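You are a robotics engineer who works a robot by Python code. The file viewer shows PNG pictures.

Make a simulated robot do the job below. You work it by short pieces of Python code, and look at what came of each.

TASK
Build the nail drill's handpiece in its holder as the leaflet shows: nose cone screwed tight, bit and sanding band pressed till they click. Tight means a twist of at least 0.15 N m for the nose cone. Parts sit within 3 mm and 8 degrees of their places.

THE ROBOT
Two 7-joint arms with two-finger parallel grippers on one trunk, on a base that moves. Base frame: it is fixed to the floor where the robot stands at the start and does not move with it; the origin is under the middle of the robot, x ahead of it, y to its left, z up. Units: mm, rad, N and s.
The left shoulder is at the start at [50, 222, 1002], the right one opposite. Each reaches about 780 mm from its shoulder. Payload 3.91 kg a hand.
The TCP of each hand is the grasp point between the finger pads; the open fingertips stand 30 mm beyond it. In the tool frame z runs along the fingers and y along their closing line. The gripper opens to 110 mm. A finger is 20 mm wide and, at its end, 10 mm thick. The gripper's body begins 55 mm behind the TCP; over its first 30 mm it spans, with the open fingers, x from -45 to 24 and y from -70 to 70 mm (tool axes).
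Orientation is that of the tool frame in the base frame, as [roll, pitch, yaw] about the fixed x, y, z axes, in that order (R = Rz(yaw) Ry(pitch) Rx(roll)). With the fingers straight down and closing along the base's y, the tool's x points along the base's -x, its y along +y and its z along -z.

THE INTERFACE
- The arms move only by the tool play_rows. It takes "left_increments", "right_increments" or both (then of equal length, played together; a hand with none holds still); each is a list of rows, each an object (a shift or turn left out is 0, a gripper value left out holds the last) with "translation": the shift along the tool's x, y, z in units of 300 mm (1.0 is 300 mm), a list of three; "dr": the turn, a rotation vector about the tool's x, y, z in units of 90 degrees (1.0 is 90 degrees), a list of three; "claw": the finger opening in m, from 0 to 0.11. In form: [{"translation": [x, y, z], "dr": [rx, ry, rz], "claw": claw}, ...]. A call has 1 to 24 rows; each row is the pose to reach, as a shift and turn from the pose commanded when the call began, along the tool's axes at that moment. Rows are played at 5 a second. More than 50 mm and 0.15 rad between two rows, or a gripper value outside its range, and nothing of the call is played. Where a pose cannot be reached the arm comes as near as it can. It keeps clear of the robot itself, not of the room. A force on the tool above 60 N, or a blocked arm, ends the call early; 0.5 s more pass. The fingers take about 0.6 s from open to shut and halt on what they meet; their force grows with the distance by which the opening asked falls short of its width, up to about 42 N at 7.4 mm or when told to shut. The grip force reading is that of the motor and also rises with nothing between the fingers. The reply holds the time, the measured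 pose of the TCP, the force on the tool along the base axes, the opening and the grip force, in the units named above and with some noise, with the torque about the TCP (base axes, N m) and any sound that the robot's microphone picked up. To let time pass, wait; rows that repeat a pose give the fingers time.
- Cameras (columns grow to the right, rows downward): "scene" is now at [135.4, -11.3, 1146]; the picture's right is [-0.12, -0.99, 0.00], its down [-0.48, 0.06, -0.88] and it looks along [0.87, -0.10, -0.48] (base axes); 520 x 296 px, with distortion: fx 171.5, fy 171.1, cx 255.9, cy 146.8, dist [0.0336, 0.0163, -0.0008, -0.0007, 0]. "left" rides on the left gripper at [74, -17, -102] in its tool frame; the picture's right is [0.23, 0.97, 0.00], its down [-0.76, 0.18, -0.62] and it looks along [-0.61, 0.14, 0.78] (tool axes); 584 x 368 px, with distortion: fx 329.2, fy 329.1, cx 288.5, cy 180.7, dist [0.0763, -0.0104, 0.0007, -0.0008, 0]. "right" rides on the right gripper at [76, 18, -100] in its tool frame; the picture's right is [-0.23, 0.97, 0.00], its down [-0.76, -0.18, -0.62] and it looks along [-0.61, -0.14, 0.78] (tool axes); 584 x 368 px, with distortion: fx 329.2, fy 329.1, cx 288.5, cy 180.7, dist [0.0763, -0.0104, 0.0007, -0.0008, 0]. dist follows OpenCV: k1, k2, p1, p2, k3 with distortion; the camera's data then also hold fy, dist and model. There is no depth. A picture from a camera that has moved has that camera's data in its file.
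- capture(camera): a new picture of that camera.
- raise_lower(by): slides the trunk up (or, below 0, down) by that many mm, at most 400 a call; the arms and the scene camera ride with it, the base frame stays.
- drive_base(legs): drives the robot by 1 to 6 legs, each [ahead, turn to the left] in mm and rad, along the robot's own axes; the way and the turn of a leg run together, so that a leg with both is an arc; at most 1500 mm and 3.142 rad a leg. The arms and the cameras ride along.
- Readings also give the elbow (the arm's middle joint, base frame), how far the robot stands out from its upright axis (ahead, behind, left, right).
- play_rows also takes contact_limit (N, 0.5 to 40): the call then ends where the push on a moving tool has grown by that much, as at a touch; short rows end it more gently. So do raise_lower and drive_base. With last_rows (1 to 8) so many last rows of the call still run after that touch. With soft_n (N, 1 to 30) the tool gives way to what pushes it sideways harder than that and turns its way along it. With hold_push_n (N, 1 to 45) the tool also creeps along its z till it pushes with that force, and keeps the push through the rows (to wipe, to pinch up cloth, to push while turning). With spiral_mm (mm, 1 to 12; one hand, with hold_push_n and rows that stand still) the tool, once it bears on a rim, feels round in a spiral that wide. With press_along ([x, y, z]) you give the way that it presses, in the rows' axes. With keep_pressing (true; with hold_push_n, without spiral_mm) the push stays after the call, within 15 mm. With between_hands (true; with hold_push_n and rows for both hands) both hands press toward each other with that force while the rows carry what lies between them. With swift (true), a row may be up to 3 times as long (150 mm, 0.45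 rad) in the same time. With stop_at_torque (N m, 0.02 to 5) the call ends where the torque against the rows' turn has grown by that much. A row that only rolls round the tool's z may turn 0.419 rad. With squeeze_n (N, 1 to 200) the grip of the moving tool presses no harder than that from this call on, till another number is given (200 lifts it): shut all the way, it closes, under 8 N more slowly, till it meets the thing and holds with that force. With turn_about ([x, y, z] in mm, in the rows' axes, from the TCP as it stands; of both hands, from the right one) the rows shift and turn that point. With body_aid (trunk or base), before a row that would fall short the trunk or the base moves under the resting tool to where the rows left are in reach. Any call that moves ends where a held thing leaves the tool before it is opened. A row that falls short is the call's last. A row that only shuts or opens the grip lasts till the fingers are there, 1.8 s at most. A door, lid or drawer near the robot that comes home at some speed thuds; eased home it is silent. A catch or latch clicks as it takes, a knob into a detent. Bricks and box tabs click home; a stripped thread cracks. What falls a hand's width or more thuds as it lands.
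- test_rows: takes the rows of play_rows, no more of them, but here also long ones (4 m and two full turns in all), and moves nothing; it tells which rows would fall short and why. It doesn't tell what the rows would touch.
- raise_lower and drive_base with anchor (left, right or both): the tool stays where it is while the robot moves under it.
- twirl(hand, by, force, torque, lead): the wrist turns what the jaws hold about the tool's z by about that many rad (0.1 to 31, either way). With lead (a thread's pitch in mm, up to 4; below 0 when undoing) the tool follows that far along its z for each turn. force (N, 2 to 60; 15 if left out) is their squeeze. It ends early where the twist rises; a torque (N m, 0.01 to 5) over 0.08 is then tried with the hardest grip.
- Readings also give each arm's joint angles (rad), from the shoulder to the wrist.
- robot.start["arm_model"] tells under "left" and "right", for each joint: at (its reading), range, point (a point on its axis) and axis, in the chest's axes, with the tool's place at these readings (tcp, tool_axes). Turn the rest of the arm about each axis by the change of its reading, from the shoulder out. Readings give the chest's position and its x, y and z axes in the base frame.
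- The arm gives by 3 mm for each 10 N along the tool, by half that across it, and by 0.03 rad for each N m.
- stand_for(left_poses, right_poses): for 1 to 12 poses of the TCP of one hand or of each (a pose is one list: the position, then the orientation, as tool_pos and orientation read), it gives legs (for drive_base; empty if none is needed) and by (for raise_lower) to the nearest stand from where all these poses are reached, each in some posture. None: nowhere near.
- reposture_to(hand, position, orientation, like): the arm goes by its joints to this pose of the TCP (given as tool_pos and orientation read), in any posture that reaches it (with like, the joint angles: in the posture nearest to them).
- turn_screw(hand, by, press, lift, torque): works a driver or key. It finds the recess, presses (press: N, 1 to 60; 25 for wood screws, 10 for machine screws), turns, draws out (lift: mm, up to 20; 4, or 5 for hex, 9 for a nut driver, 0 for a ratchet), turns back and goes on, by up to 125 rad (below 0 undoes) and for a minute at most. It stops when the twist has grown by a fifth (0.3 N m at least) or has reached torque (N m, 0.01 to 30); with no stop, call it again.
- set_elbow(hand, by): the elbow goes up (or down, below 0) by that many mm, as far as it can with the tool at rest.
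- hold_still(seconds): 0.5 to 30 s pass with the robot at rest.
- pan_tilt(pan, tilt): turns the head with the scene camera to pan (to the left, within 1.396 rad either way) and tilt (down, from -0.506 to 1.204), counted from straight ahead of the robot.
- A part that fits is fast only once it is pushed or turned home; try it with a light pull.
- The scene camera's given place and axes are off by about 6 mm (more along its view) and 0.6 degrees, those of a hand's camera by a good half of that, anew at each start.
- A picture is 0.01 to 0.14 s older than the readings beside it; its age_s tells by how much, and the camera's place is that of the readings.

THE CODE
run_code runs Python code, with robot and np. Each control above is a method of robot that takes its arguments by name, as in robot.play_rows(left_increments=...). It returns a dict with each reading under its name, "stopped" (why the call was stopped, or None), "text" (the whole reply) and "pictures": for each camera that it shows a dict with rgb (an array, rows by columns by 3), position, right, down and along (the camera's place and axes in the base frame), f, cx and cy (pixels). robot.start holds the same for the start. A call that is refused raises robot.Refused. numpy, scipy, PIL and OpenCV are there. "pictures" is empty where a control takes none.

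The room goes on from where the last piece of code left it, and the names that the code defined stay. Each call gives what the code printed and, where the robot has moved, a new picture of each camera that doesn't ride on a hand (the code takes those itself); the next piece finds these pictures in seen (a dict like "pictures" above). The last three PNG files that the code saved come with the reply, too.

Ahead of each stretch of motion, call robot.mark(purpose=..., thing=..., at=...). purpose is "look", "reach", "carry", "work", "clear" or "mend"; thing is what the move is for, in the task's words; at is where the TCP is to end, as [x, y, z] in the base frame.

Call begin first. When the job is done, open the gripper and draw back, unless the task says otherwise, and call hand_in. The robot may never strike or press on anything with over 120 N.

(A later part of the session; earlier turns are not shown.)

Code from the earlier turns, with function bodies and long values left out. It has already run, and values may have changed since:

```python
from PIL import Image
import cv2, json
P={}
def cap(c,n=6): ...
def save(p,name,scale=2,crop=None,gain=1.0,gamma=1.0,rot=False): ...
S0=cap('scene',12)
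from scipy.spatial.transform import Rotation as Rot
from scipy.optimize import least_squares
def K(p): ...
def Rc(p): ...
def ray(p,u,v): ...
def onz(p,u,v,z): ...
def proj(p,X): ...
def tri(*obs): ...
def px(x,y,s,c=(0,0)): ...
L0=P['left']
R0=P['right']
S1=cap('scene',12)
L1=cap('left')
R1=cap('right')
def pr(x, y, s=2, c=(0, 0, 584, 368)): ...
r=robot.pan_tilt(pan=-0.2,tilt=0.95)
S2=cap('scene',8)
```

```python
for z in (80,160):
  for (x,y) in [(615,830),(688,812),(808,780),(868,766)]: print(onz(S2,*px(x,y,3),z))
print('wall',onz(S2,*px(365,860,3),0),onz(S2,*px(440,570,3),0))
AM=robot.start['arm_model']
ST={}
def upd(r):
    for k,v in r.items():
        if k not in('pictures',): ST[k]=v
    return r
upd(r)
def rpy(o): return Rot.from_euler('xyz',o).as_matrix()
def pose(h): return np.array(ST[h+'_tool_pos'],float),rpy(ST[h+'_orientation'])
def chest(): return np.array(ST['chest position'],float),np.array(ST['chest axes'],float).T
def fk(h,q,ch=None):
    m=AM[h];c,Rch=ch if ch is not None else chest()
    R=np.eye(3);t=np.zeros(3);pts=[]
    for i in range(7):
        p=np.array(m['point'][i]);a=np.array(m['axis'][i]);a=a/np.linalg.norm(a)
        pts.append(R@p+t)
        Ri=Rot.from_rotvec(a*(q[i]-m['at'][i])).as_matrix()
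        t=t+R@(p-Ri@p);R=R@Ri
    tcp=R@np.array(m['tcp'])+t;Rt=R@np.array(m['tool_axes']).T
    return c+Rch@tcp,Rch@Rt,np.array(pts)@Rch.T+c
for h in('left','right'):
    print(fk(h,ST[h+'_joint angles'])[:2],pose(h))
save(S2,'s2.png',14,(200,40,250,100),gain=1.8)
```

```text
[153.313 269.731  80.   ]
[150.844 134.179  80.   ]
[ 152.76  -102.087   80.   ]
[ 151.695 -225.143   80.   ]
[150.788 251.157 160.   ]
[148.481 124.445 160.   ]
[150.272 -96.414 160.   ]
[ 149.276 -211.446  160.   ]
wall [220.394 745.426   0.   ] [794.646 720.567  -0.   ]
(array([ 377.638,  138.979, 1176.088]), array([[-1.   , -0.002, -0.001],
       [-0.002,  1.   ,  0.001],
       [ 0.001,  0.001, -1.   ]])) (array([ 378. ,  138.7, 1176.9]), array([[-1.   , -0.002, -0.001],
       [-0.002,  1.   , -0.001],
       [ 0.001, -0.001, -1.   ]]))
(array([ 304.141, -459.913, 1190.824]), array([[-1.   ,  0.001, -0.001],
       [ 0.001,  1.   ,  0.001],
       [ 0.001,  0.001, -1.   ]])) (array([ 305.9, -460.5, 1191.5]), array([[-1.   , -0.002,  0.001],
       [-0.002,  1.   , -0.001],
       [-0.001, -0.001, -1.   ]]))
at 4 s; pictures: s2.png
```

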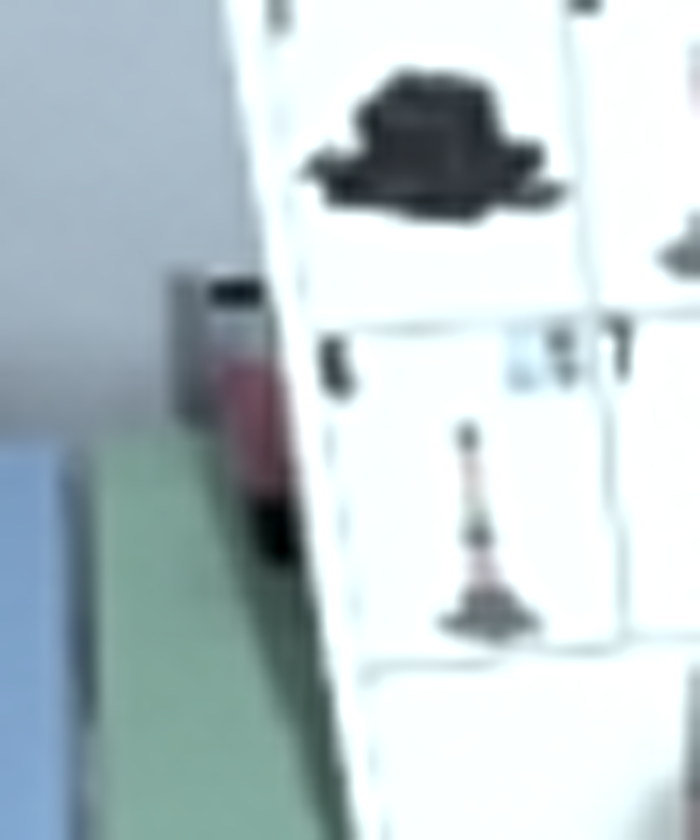

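```python
print('TR',tri((S0,*px(563,234,3)),(S1,*px(584,363,3)),(S2,*px(472,41,3))))
print('BR',tri((S0,*px(568,438,3)),(S1,*px(588,545,3)),(L1,*pr(632,269))))
print('hand wrist',tri((S2,*px(510,290,3)),(L1,*pr(602,268))))
def ori(a,t,roll=0):
    a=np.radians(a);t=np.radians(t)
    z=np.array([np.sin(t)*np.cos(a),np.sin(t)*np.sin(a),-np.cos(t)]);y=np.array([-np.sin(a),np.cos(a),0]);x=np.cross(y,z)
    return np.array([x,y,z]).T@Rot.from_euler('z',roll,degrees=True).as_matrix()
CAM={}
for h,pp in(('left',L1),('right',R1)):
    pass
def ik(h,p,R,q0=None,ch=None,w=2.0):
    m=AM[h];lo,hi=np.array(m['range']).T
    q0=np.clip(np.array(ST[h+'_joint angles'] if q0 is None else q0),lo+1e-3,hi-1e-3)
    def f(q):
        t,Rt,_=fk(h,q,ch)
        return np.r_[t-p,300*Rot.from_matrix(Rt.T@R).as_rotvec(),w*(q-q0)]
    s=least_squares(f,q0,bounds=(lo,hi));return s.x,np.linalg.norm(s.fun[:6])
from scipy.spatial.transform import Slerp
def path(p0,R0,wps,vmax=40,wmax=0.13,blend=40,nmin=2):
    # dense polyline with rounded corners, eased in and out
    ps=[np.array(p0,float)]+[np.array(w[0],float) for w in wps];Rs=[R0]+[w[1] for w in wps]
    d=[max(np.linalg.norm(ps[i+1]-ps[i])/vmax,Rot.from_matrix(Rs[i].T@Rs[i+1]).magnitude()/wmax,1e-4) for i in range(len(wps))]
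    s=np.r_[0,np.cumsum(d)];T=s[-1];sl=Slerp(s,Rot.from_matrix(Rs));ps=np.array(ps)
    def at(u):
        b=min(blend/vmax,u,T-u);us=np.clip(u+np.linspace(-b,b,9),0,T)
        return np.array([np.interp(us,s,ps[:,k]).mean() for k in range(3)]),sl(us).mean().as_matrix()
    n=max(nmin,int(np.ceil(T+2))) if T>0.5 else nmin
    v=np.minimum(1,np.minimum(np.arange(1,n+1),np.arange(n,0,-1))/3.0);u=np.cumsum(v)/v.sum()*T
    return [at(min(x,T)) for x in u]
def torows(p0,R0,pl,claw=None):
    rows=[]
    for i,(p,R) in enumerate(pl):
        row={'translation':(R0.T@(p-p0)/300).tolist(),'dr':(Rot.from_matrix(R0.T@R).as_rotvec()/(np.pi/2)).tolist()}
        if claw is not None: row['claw']=claw/1000
        rows.append(row)
    return rows
def show(r,hs=('left','right')):
    print('t',r.get('time'),'stopped:',r['stopped'])
    for h in hs: print(h,r[h+'_tool_pos'],r[h+'_orientation'],'F',r[h+'_ft_force'],'T',r[h+'_wrist_torque'],'gap',r[h+'_finger_gap'],r[h+'_grasp_force'],'q',r[h+'_joint angles'],'el',r[h+'_elbow'])
    known=('time','left_','right_','trunk','robot x','stands','chest','head pan')
    for l in r['text'].split('\n'):
        if not l.startswith(known) or 'mean' in l: print('  >>',l)
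def go(left=None,right=None,lclaw=None,rclaw=None,test=False,vmax=40,wmax=0.13,blend=40,nmin=2,**kw):
    W={h:w for h,w in(('left',left),('right',right)) if w is not None};C={'left':lclaw,'right':rclaw}
    base={h:pose(h) for h in W}
    n=max(len(path(*base[h],W[h],vmax,wmax,blend,nmin)) for h in W)
    PL={h:path(*base[h],W[h],vmax,wmax,blend,n) for h in W}
    if test:
        idx=np.unique(np.linspace(0,n-1,min(n,24)).round().astype(int))
        r=robot.test_rows(**{h+'_increments':torows(*base[h],[PL[h][i] for i in idx]) for h in W});print(n,r['text']);return r
    for i in range(0,n,24):
        a={h+'_increments':torows(*base[h],PL[h][i:i+24],C[h]) for h in W}
        r=upd(robot.play_rows(**a,**kw))
        if r['stopped']: break
        base={h:PL[h][min(i+23,n-1)] for h in W}
    show(r,list(W));return r
chA=(np.array([270,0,1201.]),np.eye(3))
Rl=ori(-45,30); pc=np.array([740,170,1090.]); pl=pc-Rl@np.array([74,-17,-102]);print(pl)
q,e=ik('left',pl,Rl,ch=chA);print(q,e,fk('left',q,chA)[2])
```

```text
TR (array([ 991.124,  196.257, 1045.56 ]), [1.78, 3.18, 1.49])
BR (array([827.429, 200.23 , 791.489]), [1.94, 4.34, 5.18])
hand wrist (array([774.564, 219.751, 836.598]), [2.8, 2.8])
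[ 833.399  100.643 1038.665]
[ 1.585  0.631 -1.584  1.536 -1.629  1.046 -3.002] 0.5284474438451209 [[ 320.     157.8   1201.   ]
 [ 320.     222.2   1201.   ]
 [ 392.048  274.942 1202.041]
 [ 572.072  381.64  1204.333]
 [ 644.755  321.495 1204.077]
 [ 765.794  167.536 1203.19 ]
 [ 785.29   148.124 1155.566]]
at 4 s; pictures: none, as the robot has not moved
```

```python
robot.mark(purpose='reach',thing='handpiece parts',at=[648,139,1176])
r=upd(robot.drive_base(legs=[[270,0]]));print(r['text'])
S3=cap('scene',8);L3=cap('left');R3=cap('right')
save(S3,'s.png',3,gain=1.4); save(L3,'l.png',2,gain=1.3,rot=True);save(R3,'r.png',2,gain=1.3,rot=True)
```

```text
time: 10.6
left_tool_pos: [615.5, 140.2, 1176.4]
left_orientation: [-3.141, -0.001, -3.138]
left_ft_force: [0.1, -0.1, 0.6]
left_wrist_torque: [-0.02, -0.01, 0.01]
left_finger_gap: 110.1
left_grasp_force: 0.1
left_joint angles: [1.689, 0.637, -1.14, 1.881, -1.306, 2.012, -1.815]
left_elbow: [531.0, 386.0, 1238.0]
right_tool_pos: [543.1, -460.0, 1192.5]
right_orientation: [-3.141, 0.001, -3.139]
right_ft_force: [0.1, 0.5, -0.3]
right_wrist_torque: [0.01, -0.03, -0.02]
right_finger_gap: 110.2
right_grasp_force: 0.1
right_joint angles: [1.758, -0.141, 1.131, 1.812, 1.258, 1.967, 1.367]
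right_elbow: [574.8, -198.4, 1264.7]
trunk travel left (down, up): [-444.0, 39.0]
robot x, y, heading: [238.0, 3.9, 0.003]
stands out: [424.0, 293.0, 453.0, 530.0]
chest position: [237.3, 0.2, 1201.3]
chest axes: [[1.0, 0.0015, 0.0], [-0.0015, 1.0, 0.0], [0.0, 0.0, 1.0]]
head pan, tilt: [-0.199, 0.951]
stops so far: 1
stopped in leg 1: the robot was blocked (the scanner: something stands in the base's way); the commanded pose is now the measured one
at 11 s; pictures: scene, s.png, l.png, r.png
```

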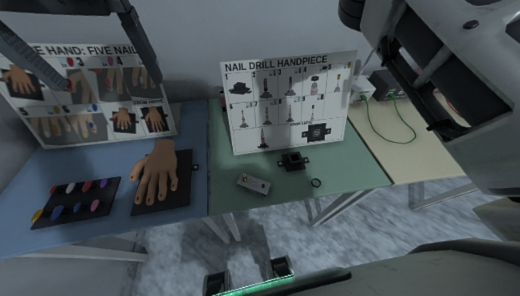

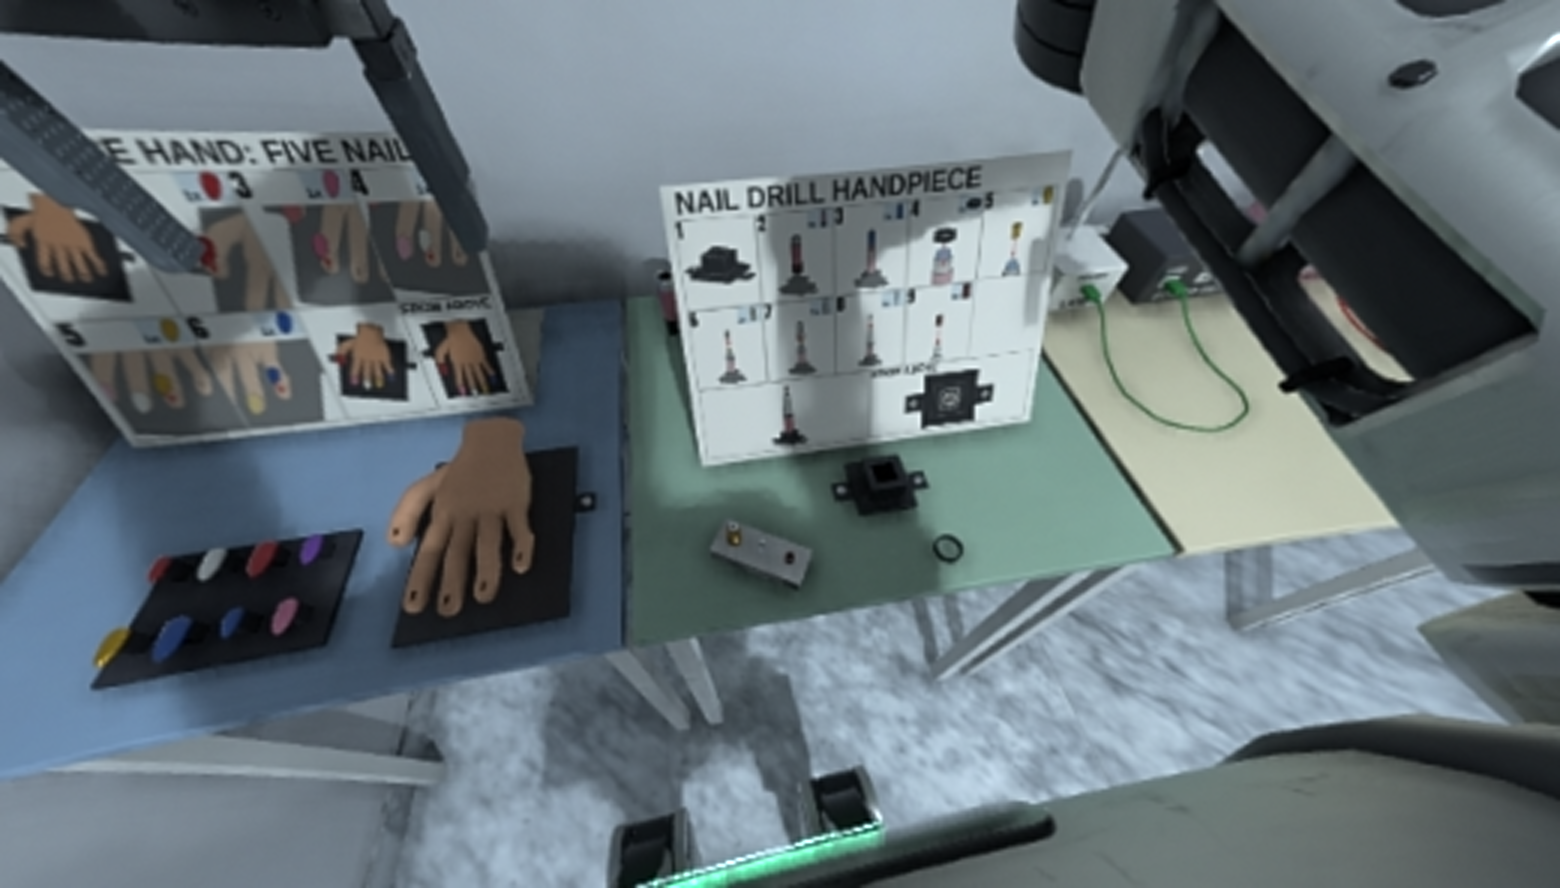

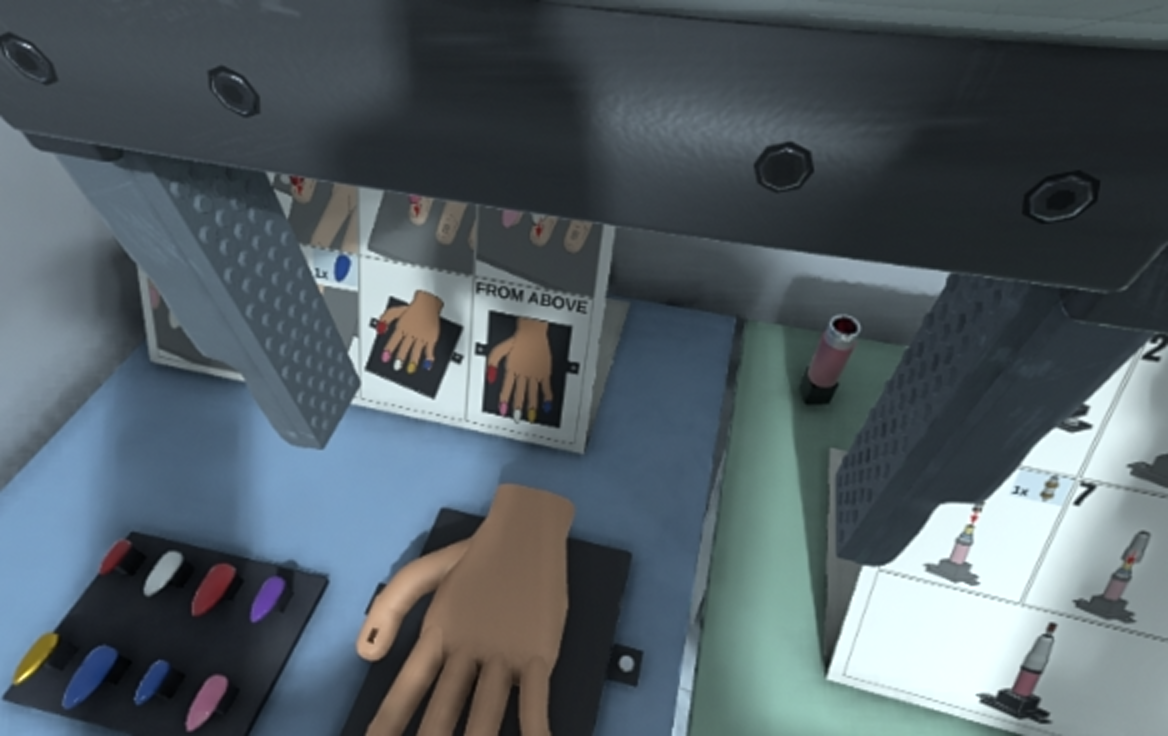

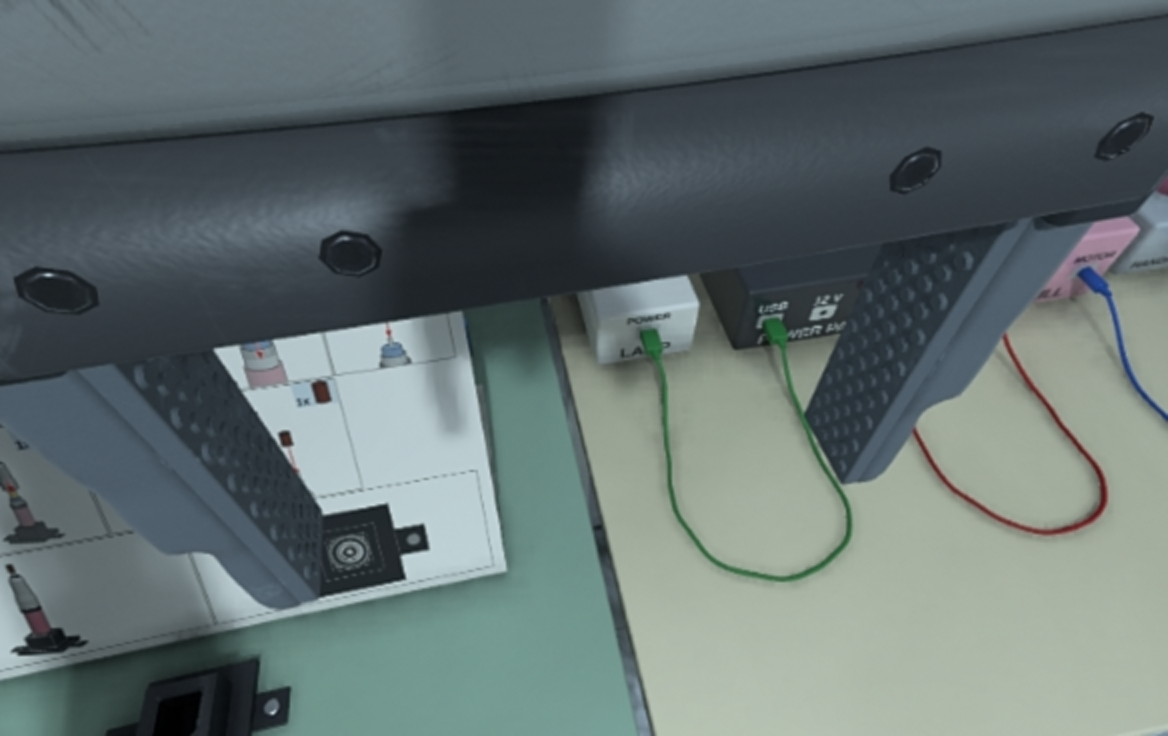

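```python
print('pink top',tri((S0,*px(150,510,12,(220,75))),(S1,*px(703,457,3)),(L3,*pr(845,325))))
print(onz(L3,*pr(805,405),780),onz(L3,*pr(828,403),780),onz(L3,*pr(831,450),780),onz(L3,*pr(828,680),780),onz(L3,*pr(745,320),780))
Rl=ori(-45,72,180); pc=np.array([735,175,1070.]); pl=pc-Rl@np.array([74,-17,-102]);print(pl)
p0,R0_=pose('left')
wp=[((p0+pl)/2+[0,0,20],Rot.from_rotvec(np.radians(36)*np.array([.707,.707,0])).as_matrix()@ori(67,0)),(pl,Rl)]
q=None
for p,R in path(p0,R0_,wp)[::2]:
    q,e=ik('left',p,R,q);pts=fk('left',q)[2];print(p,q,round(e,1),pts[3],pts[5])
go(left=wp,test=True)
save(L3,'l.png',8,(0,0,200,130),gain=1.2,rot=True)
```

```text
pink top (array([951.161,   8.555, 873.06 ]), [2.66, 4.09, 6.13])
[938.733  10.54  780.   ] [945.892  -9.752 780.   ] [894.329 -12.677 780.   ] [702.538 -10.105 780.   ] [1034.607   73.318  780.   ]
[775.404 110.554 968.102]
[ 618.091  139.72  1173.673] [ 1.705  0.632 -1.174  1.871 -1.307  2.007 -1.786] 0.0 [ 534.335  383.941 1242.668] [ 619.168  135.863 1363.631]
[ 631.045  137.318 1160.039] [ 1.765  0.579 -1.318  1.796 -1.318  2.007 -1.643] 0.0 [ 540.466  369.672 1256.475] [ 638.684  114.209 1348.472]
[ 646.59   134.436 1143.678] [ 1.824  0.5   -1.482  1.678 -1.306  2.007 -1.483] 0.0 [ 548.459  348.016 1270.827] [ 666.428   90.638 1327.491]
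[ 662.135  131.554 1127.317] [ 1.866  0.404 -1.641  1.531 -1.266  2.007 -1.341] 0.0 [ 556.525  321.619 1281.811] [ 698.139   70.95  1303.753]
[ 677.68   128.672 1110.957] [ 1.893  0.293 -1.803  1.352 -1.192  2.007 -1.223] 0.0 [ 563.952  290.203 1288.848] [ 732.778   56.226 1277.731]
[ 692.746  125.879 1094.716] [ 1.892  0.184 -1.951  1.158 -1.098  2.007 -1.128] 0.0 [ 570.087  259.297 1287.671] [ 766.689   50.729 1252.774]
[ 703.649  123.857 1079.524] [ 1.865  0.248 -1.926  1.156 -1.063  1.888 -1.014] 0.0 [ 569.402  277.96  1279.562] [ 776.582   79.152 1249.179]
[ 713.216  122.084 1064.668] [ 1.843  0.376 -1.882  1.253 -1.049  1.689 -0.908] 0.0 [ 561.82   314.511 1271.715] [ 771.894  118.184 1245.341]
[ 722.783  120.31  1049.811] [ 1.808  0.51  -1.845  1.369 -1.059  1.466 -0.812] 0.0 [ 549.653  351.288 1259.4  ] [ 760.296  155.615 1232.698]
[ 732.351  118.536 1034.955] [ 1.758  0.64  -1.819  1.491 -1.091  1.22  -0.725] 0.0 [ 533.59   384.978 1243.045] [ 743.15   188.927 1211.107]
[ 741.918  116.762 1020.099] [ 1.69   0.756 -1.806  1.605 -1.144  0.95  -0.641] 0.0 [ 515.484  412.823 1224.111] [ 722.174  215.867 1181.   ]
[ 751.486  114.988 1005.243] [ 1.609  0.846 -1.812  1.7   -1.222  0.654 -0.55 ] 0.0 [ 498.478  432.771 1204.634] [ 699.329  234.591 1143.357]
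[761.053 113.215 990.386] [ 1.535  0.895 -1.86   1.763 -1.36   0.322 -0.397] 0.0 [ 487.425  442.978 1188.344] [ 676.706  243.791 1099.639]
[770.621 111.441 975.53 ] [ 1.083  0.918 -1.436  1.783 -1.999  0.227  0.068] 0.1 [ 461.44   447.169 1111.606] [ 656.429  242.814 1051.709]
[775.404 110.554 968.102] [ 0.807  0.865 -1.155  1.774 -2.263  0.222  0.2  ] 0.0 [ 441.716  437.303 1063.914] [ 647.655  238.352 1026.815]
29 every row is in reach
at 11 s; pictures: scene, l.png
```

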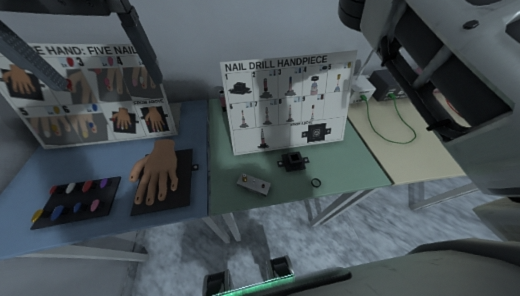

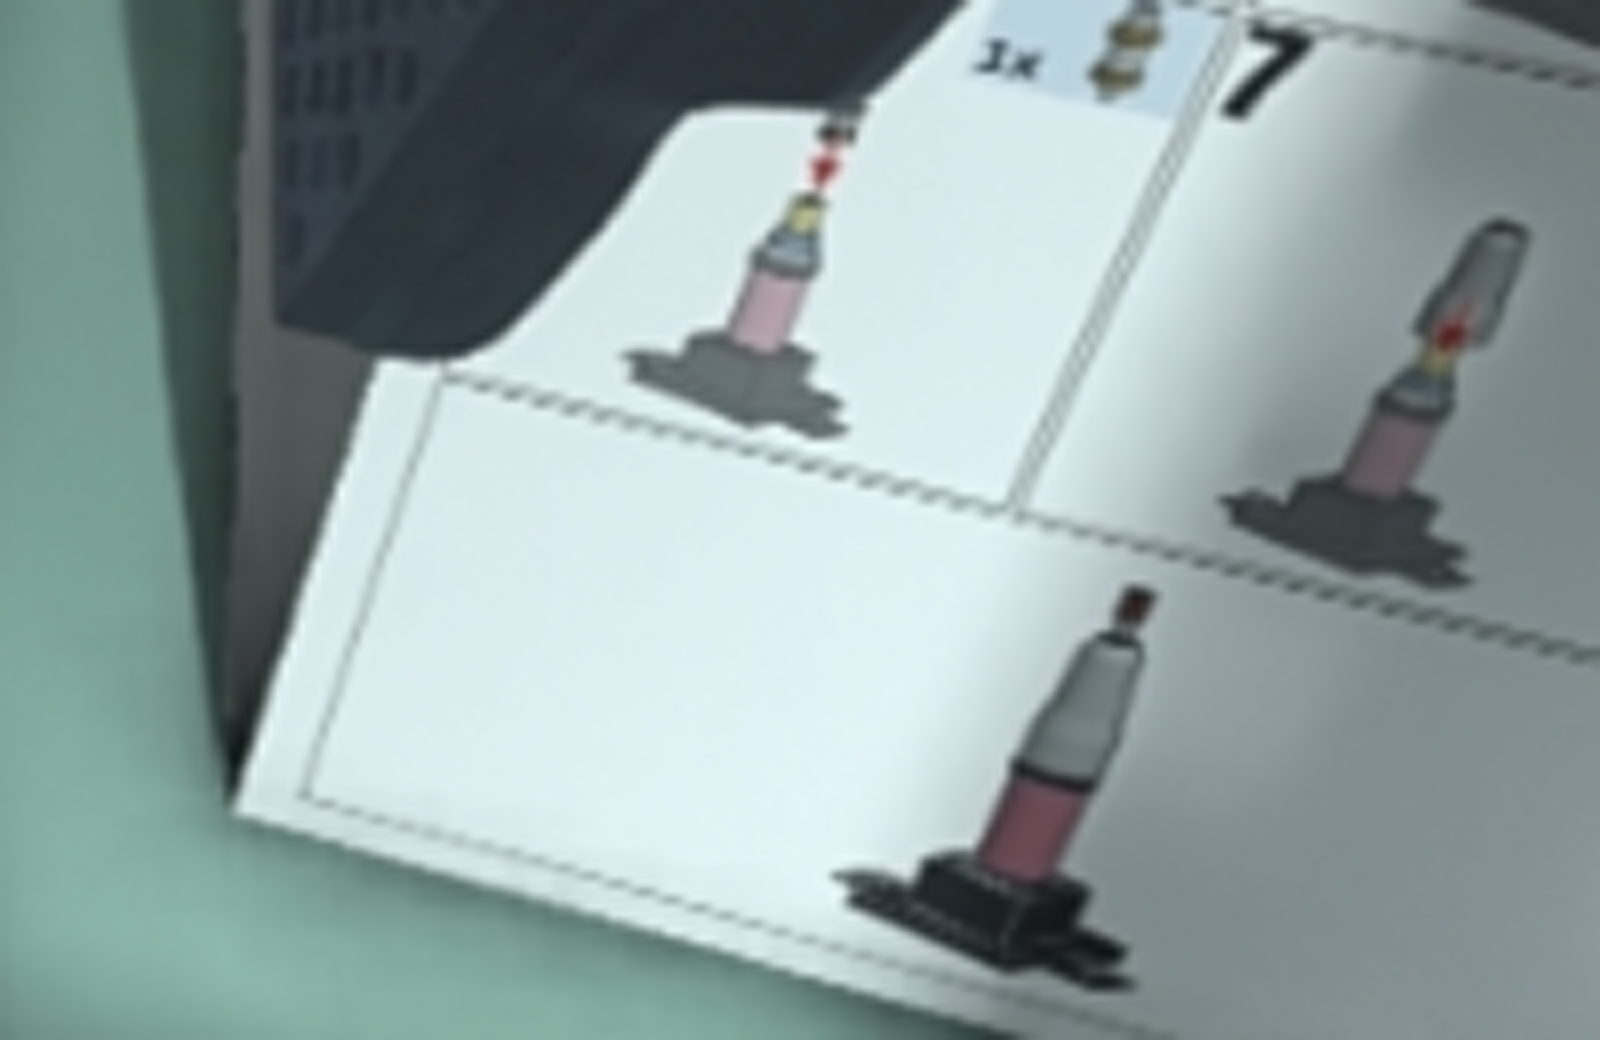

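```python
Rl=ori(-55,72,180); pc=np.array([740,185,1075.]); pl=pc-Rl@np.array([74,-17,-102]);print(pl)
p0,R0_=pose('left');wp=[(pl,Rl)];q=None;ok=True
for p,R in path(p0,R0_,wp)[::3]:
    q,e=ik('left',p,R,q);pts=fk('left',q)[2];print(p,q,round(e,1),pts[3],pts[5]);ok&=e<2
if ok:
    robot.mark(purpose='reach',thing='handpiece housing',at=pl.tolist())
    go(left=wp,wmax=0.14)
    L4=cap('left');save(L4,'l.png',2.5,gain=1.3)
```

```text
[768.6   114.517 973.102]
[ 618.186  139.749 1172.833] [ 1.675  0.649 -1.139  1.876 -1.303  1.991 -1.798] 0.0 [ 532.607  388.187 1235.558] [ 620.607  144.372 1362.762]
[ 639.674  136.145 1144.3  ] [ 1.56   0.717 -1.123  1.818 -1.292  1.825 -1.668] 0.0 [ 522.865  404.924 1207.459] [ 654.372  178.398 1328.96 ]
[ 663.847  132.09  1112.201] [ 1.418  0.794 -1.099  1.775 -1.273  1.607 -1.53 ] 0.0 [ 506.729  422.654 1176.68 ] [ 679.554  216.55  1281.672]
[ 688.021  128.034 1080.101] [ 1.264  0.862 -1.074  1.752 -1.25   1.354 -1.397] 0.0 [ 486.915  437.265 1147.826] [ 691.098  248.935 1226.643]
[ 712.195  123.979 1048.001] [ 1.102  0.908 -1.054  1.741 -1.227  1.07  -1.262] 0.0 [ 466.648  446.708 1121.25 ] [ 690.753  270.499 1167.052]
[ 736.368  119.924 1015.902] [ 0.946  0.92  -1.046  1.733 -1.218  0.761 -1.112] 0.0 [ 449.844  449.148 1096.115] [ 681.922  277.689 1106.712]
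[760.542 115.869 983.802] [ 0.829  0.894 -1.075  1.713 -1.248  0.432 -0.912] 0.0 [ 440.577  443.739 1073.161] [ 669.184  268.949 1049.536]
t 14.7 stopped: None
left [768.2, 114.9, 975.1] [-3.141, -1.255, -0.963] F [0.2, 0.1, 0.3] T [0.0, -0.01, -0.04] gap 110.1 0.1 q [0.906, 0.904, -1.236, 1.703, -1.152, 0.257, -0.887] el [445.7, 446.3, 1085.3]
  >> left joints allow a turn about the tool's z of: [2.269, -5.934]
  >> stops so far: 1
at 15 s; pictures: scene, l.png
```

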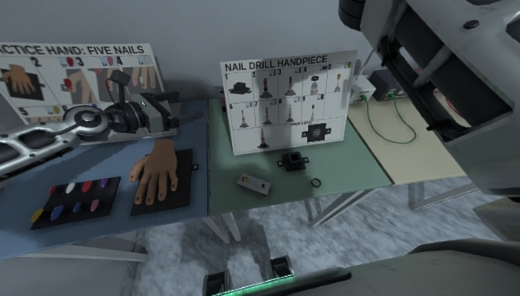

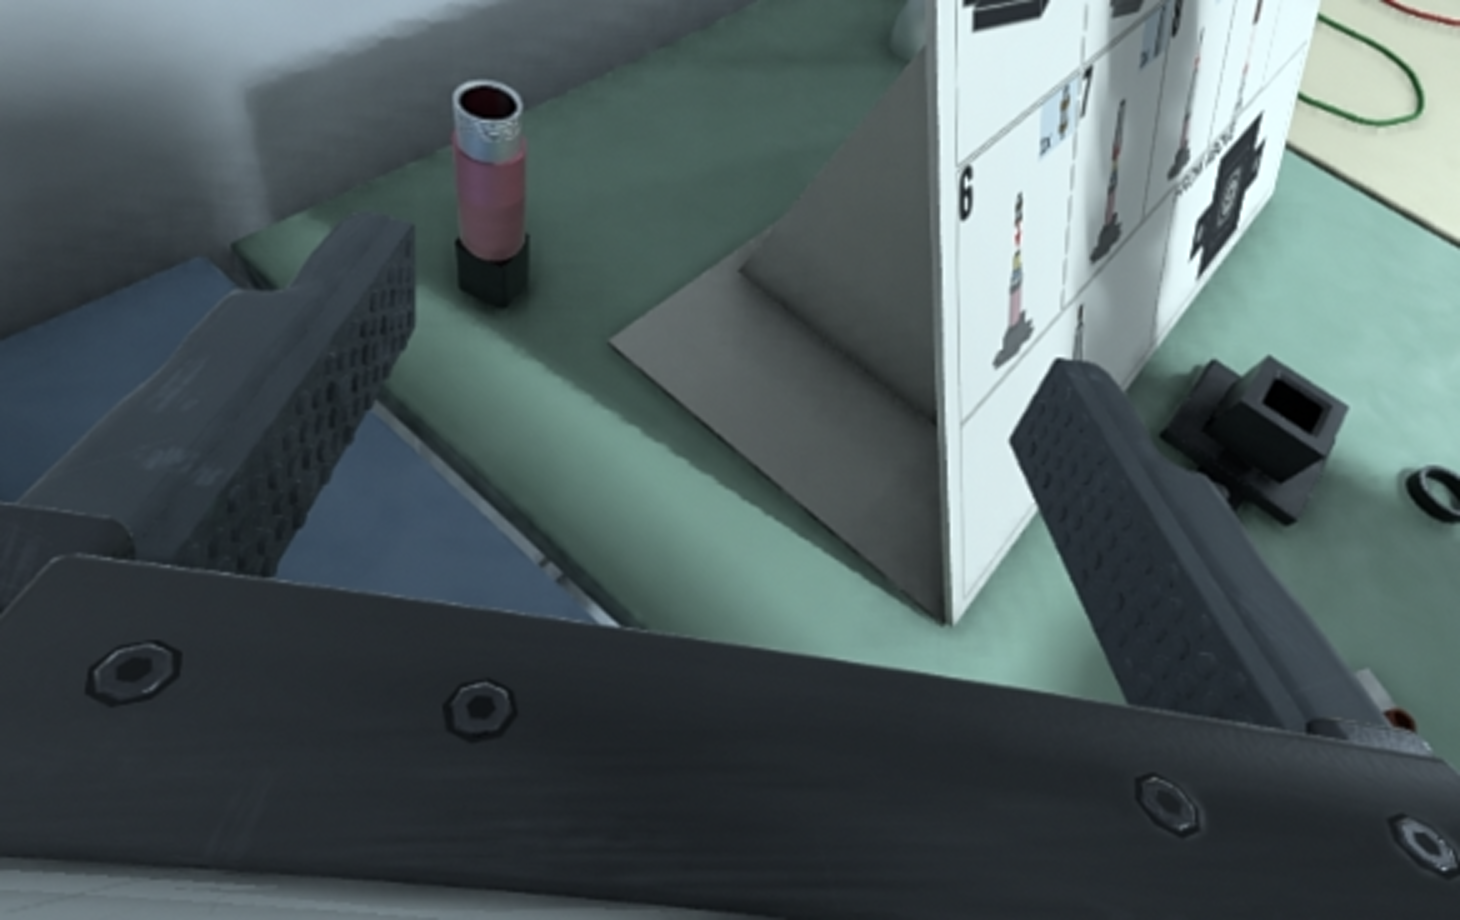

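```python
print('pink top',tri((L4,*px(488,101,2.5)),(L3,*pr(845,325))))
print('plate corner',tri((L4,*px(610,343,2.5)),(L3,*pr(831,450))))
print('leaf BL',tri((L4,*px(953,624,2.5)),(L3,*pr(828,680)),(L1,*pr(825,404))))
for x,y in [(905,50),(740,270),(935,425),(233,245),(503,307),(460,288),(528,283)]: print(onz(L4,*px(x,y,2.5),778))
save(L4,'l.png',10,(310,0,410,70),gain=2)
save(L4,'l2.png',9,(150,20,250,135),gain=2,gamma=.8)
save(L4,'l3.png',9,(455,130,584,225),gain=2,gamma=.8)
```

```text
pink top (array([940.54 ,   6.191, 884.022]), [2.55, 2.55])
plate corner (array([881.953,  -7.765, 794.612]), [1.83, 1.83])
leaf BL (array([696.441,  -6.942, 792.02 ]), [1.01, 2.15, 1.45])
[ 932.67  -360.541  778.   ]
[ 877.994 -104.359  778.   ]
[ 751.179 -100.281  778.   ]
[1029.66    66.919  778.   ]
[934.424   4.304 778.   ]
[954.595  11.128 778.   ]
[938.145 -14.673 778.   ]
at 15 s; pictures: l.png, l2.png, l3.png
```

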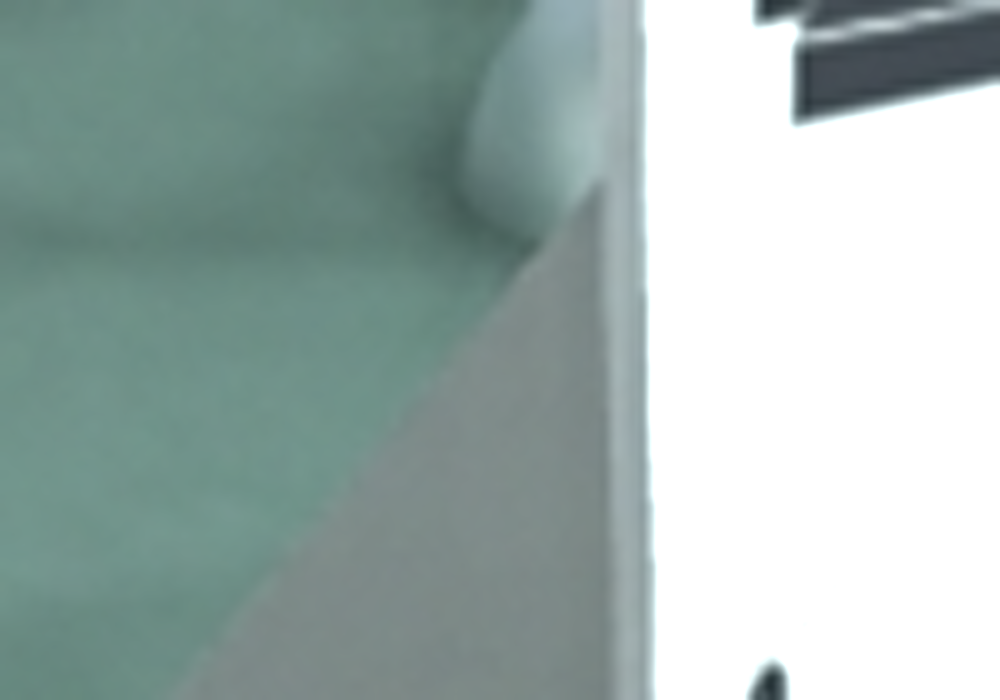

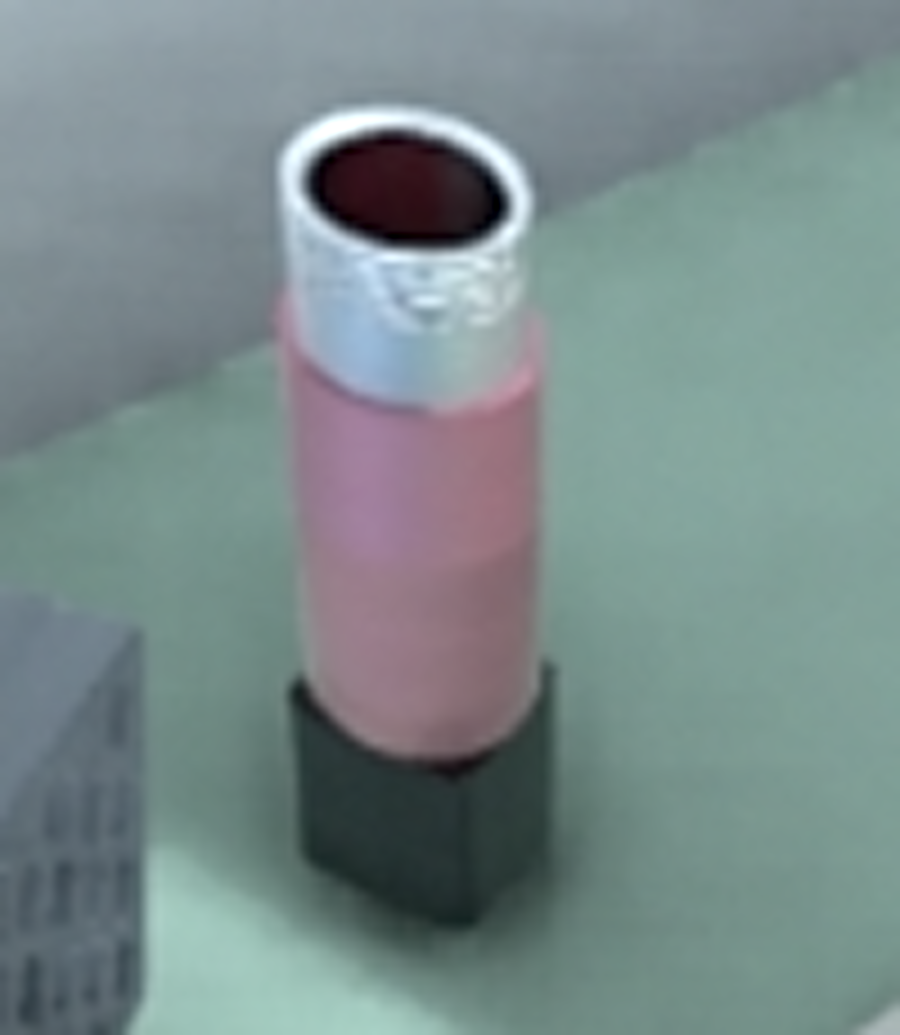

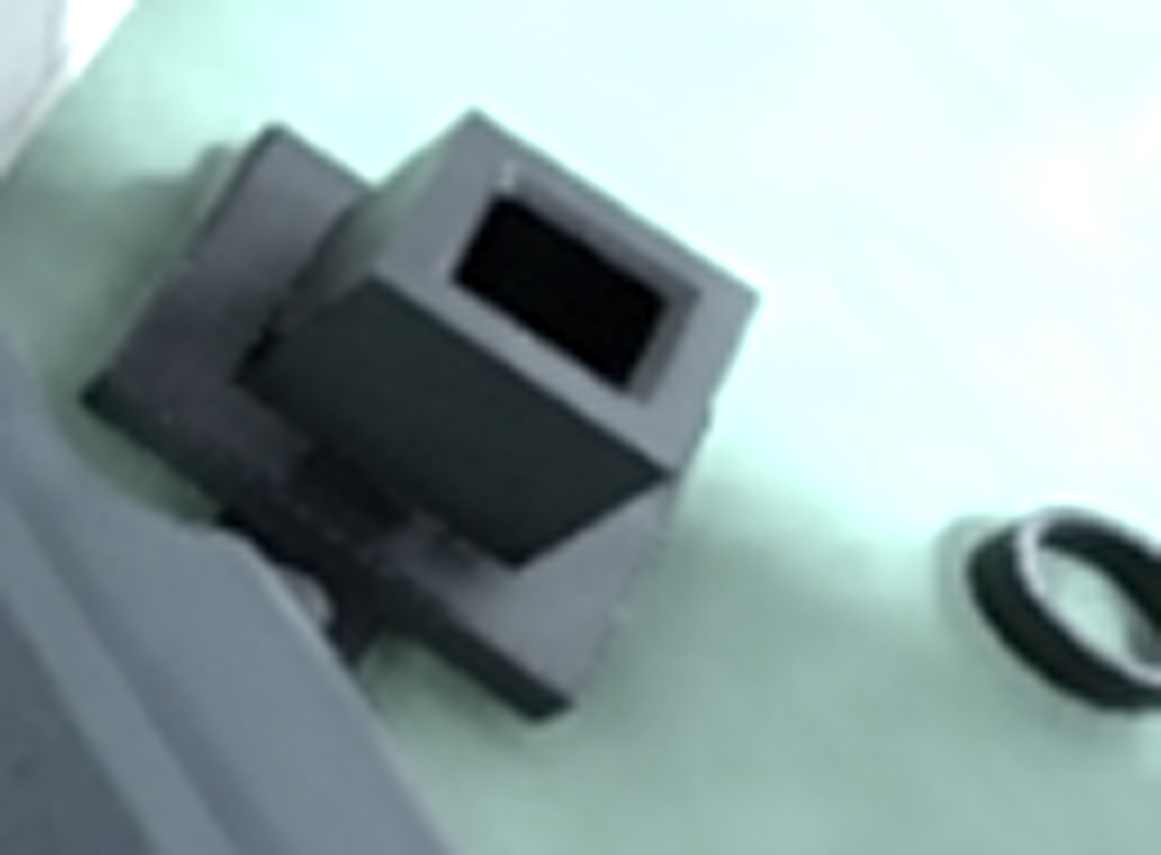

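```python
robot.mark(purpose='reach',thing='handpiece housing',at=[872,88,925])
r=upd(robot.raise_lower(by=-110,anchor='left'));show(r)
Rl=ori(-50,84,180);pl=np.array([872,88,925.])
q,e=ik('left',pl,Rl);print(q,e,fk('left',q)[2])
t=go(left=[(pl,Rl)],test=True)
if 'every row' in t['text'] and not r['stopped']:
    go(left=[(pl,Rl)],vmax=30)
    L5=cap('left');save(L5,'l.png',2.5,gain=1.5)
```

```text
t 17.0 stopped: None
left [768.2, 115.1, 975.6] [-3.135, -1.254, -0.965] F [0.3, -0.6, 0.1] T [0.06, -0.02, -0.01] gap 110.1 0.1 q [1.283, 1.0, -1.403, 1.847, -1.335, 0.312, -0.428] el [459.1, 463.8, 1047.2]
right [543.6, -459.5, 1081.5] [-3.141, 0.001, -3.139] F [-1.0, 0.5, 0.7] T [0.03, 0.01, -0.02] gap 110.2 0.1 q [1.756, -0.141, 1.133, 1.813, 1.26, 1.965, 1.367] el [576.1, -196.3, 1156.8]
  >> stops so far: 1
[ 0.89   0.565 -0.923  1.324 -1.082  0.364 -1.096] 0.07483058475091925 [[ 286.863  158.275 1091.895]
 [ 286.767  222.675 1091.895]
 [ 345.257  270.685 1044.486]
 [ 496.05   369.044  937.783]
 [ 583.742  334.675  932.379]
 [ 750.478  232.71   944.915]
 [ 785.645  190.816  939.161]]
5 every row is in reach
t 18.7 stopped: None
left [872.5, 87.0, 923.3] [-3.125, -1.467, -0.896] F [1.5, 0.4, 0.4] T [-0.01, -0.03, 0.01] gap 110.1 0.0 q [0.895, 0.562, -0.935, 1.311, -1.04, 0.367, -1.14] el [494.9, 370.2, 940.0]
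  >> left joints allow a turn about the tool's z of: [1.92, -5.76]
  >> stops so far: 1
at 19 s; pictures: scene, l.png
```

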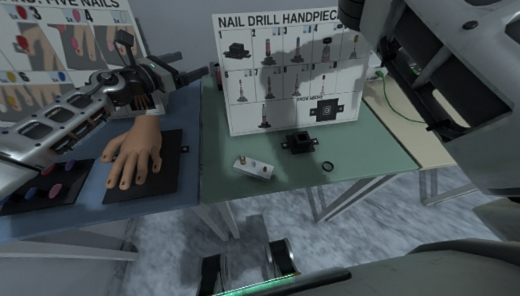

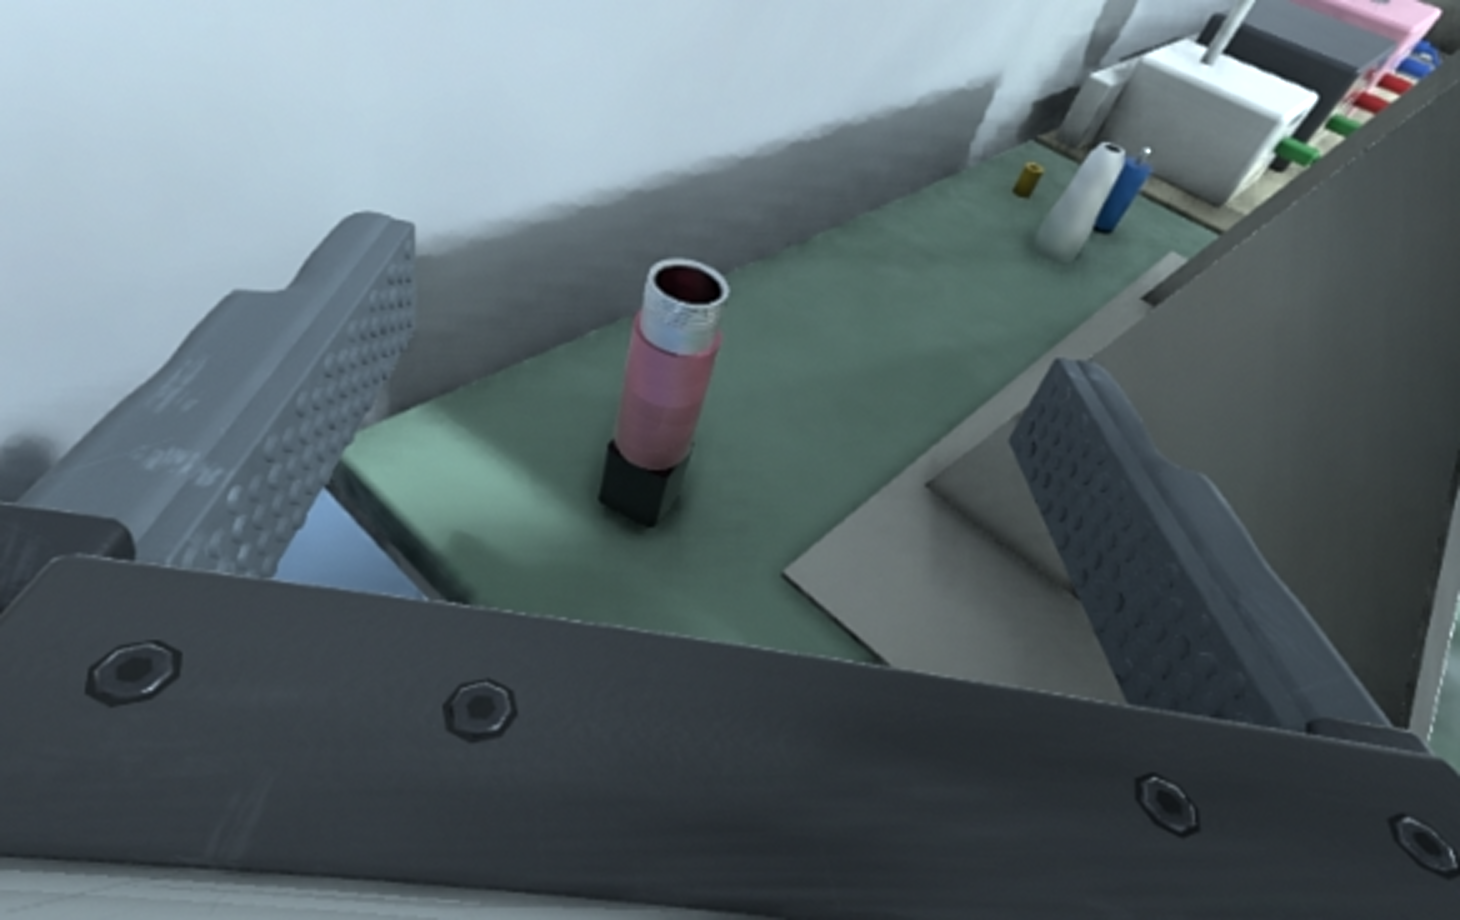

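```python
def nomcam(h,n=20):
    # camera mount in the tool frame, from the start readings
    p=robot.start['pictures'].get(h) or P[h]
    pt=np.array(robot.start[h+'_tool_pos']);Rt=rpy(robot.start[h+'_orientation'])
    return Rt.T@(p['position']-pt),Rt.T@Rc(p)
for h in('left','right'): print(nomcam(h))
pt,Rt=pose('left');print(Rt.T@(L5['position']-pt),Rt.T@Rc(L5))
print([robot.capture(camera='left')['pictures']['left']['position'] for i in range(5)])
for X in [(10,-55,30),(-10,-55,30),(10,55,30),(-10,55,30),(0,0,0)]:
    print(X,(proj(L5,pt+Rt@np.array(X))[0]+.5)*2.5)
def tiles(items,name,r=14,s=10,cols=5,gain=1.6,gamma=0.85):
    T=[]
    for it in items:
        p,u,v=it[:3];M=np.array([[1/s,0,u-r],[0,1/s,v-r]])
        im=cv2.warpAffine(p['rgb'].astype(np.float32),M,(2*r*s,2*r*s),flags=cv2.INTER_CUBIC|cv2.WARP_INVERSE_MAP)
        g=gain if gain else 250/max(np.percentile(im,99),1)
        im=(255*np.clip(im*g/255,0,1)**gamma).astype(np.uint8).copy()
        c=r*s
        for a,b in(((c-14,c),(c-5,c)),((c+5,c),(c+14,c)),((c,c-14),(c,c-5)),((c,c+5),(c,c+14))): cv2.line(im,a,b,(255,0,0),1)
        cv2.putText(im,str(it[3]) if len(it)>3 else str(len(T)),(4,16),0,0.5,(255,255,0),1);cv2.rectangle(im,(0,0),(2*c-1,2*c-1),(0,0,0),1)
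        T.append(im)
    while len(T)%cols: T.append(np.zeros_like(T[0]))
    Image.fromarray(np.vstack([np.hstack(T[i:i+cols]) for i in range(0,len(T),cols)])).save(name)
OB=[('L3','plate',pr(831,450)),('L4','plate',px(610,343,2.5)),('L5','plate',px(783,571,2.5)),
('L1','BL',pr(825,404)),('L3','BL',pr(828,680)),('L4','BL',px(953,624,2.5)),
('L3','top',pr(845,325)),('L4','top',px(488,101,2.5)),('L5','top',px(688,283,2.5)),
('L3','foot',pr(805,405)),('L4','foot',px(503,307,2.5)),('L5','foot',px(652,527,2.5)),
('L4','strut',px(740,270,2.5)),('L5','strut',px(927,485,2.5)),
('L1','hscrew',pr(674,397)),('L3','hscrew',pr(626,663)),
('L0','hFR',px(520,377,2)),('L1','hFR',pr(632,514)),('L1','hBR',pr(675,331)),('L3','hBR',pr(632,552))]
tiles([(globals()[a],*uv,a+n) for a,n,uv in OB],'t.png',gain=None)
save(L5,'l.png',12,(395,45,485,115),gain=1.7)
```

```text
(array([  72.73 ,  -17.844, -101.317]), array([[ 0.225, -0.761, -0.608],
       [ 0.974,  0.175,  0.142],
       [-0.001, -0.624,  0.781]]))
(array([  76.171,   18.262, -100.187]), array([[-0.228, -0.762, -0.606],
       [ 0.974, -0.178, -0.142],
       [ 0.   , -0.623,  0.782]]))
[  75.132  -17.485 -100.803] [[ 0.229 -0.761 -0.607]
 [ 0.973  0.18   0.142]
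 [ 0.001 -0.623  0.782]]
[array([ 826.9,  169.3, 1008.5]), array([ 826.9,  169.3, 1008.5]), array([ 826.9,  169.3, 1008.5]), array([ 826.9,  169.3, 1008.5]), array([ 826.9,  169.3, 1008.5])]
(10, -55, 30) [408.221 216.033]
(-10, -55, 30) [409.33  321.507]
(10, 55, 30) [1027.656  349.652]
(-10, 55, 30) [981.018 434.39 ]
(0, 0, 0) [722.228 436.786]
at 19 s; pictures: t.png, l.png
```

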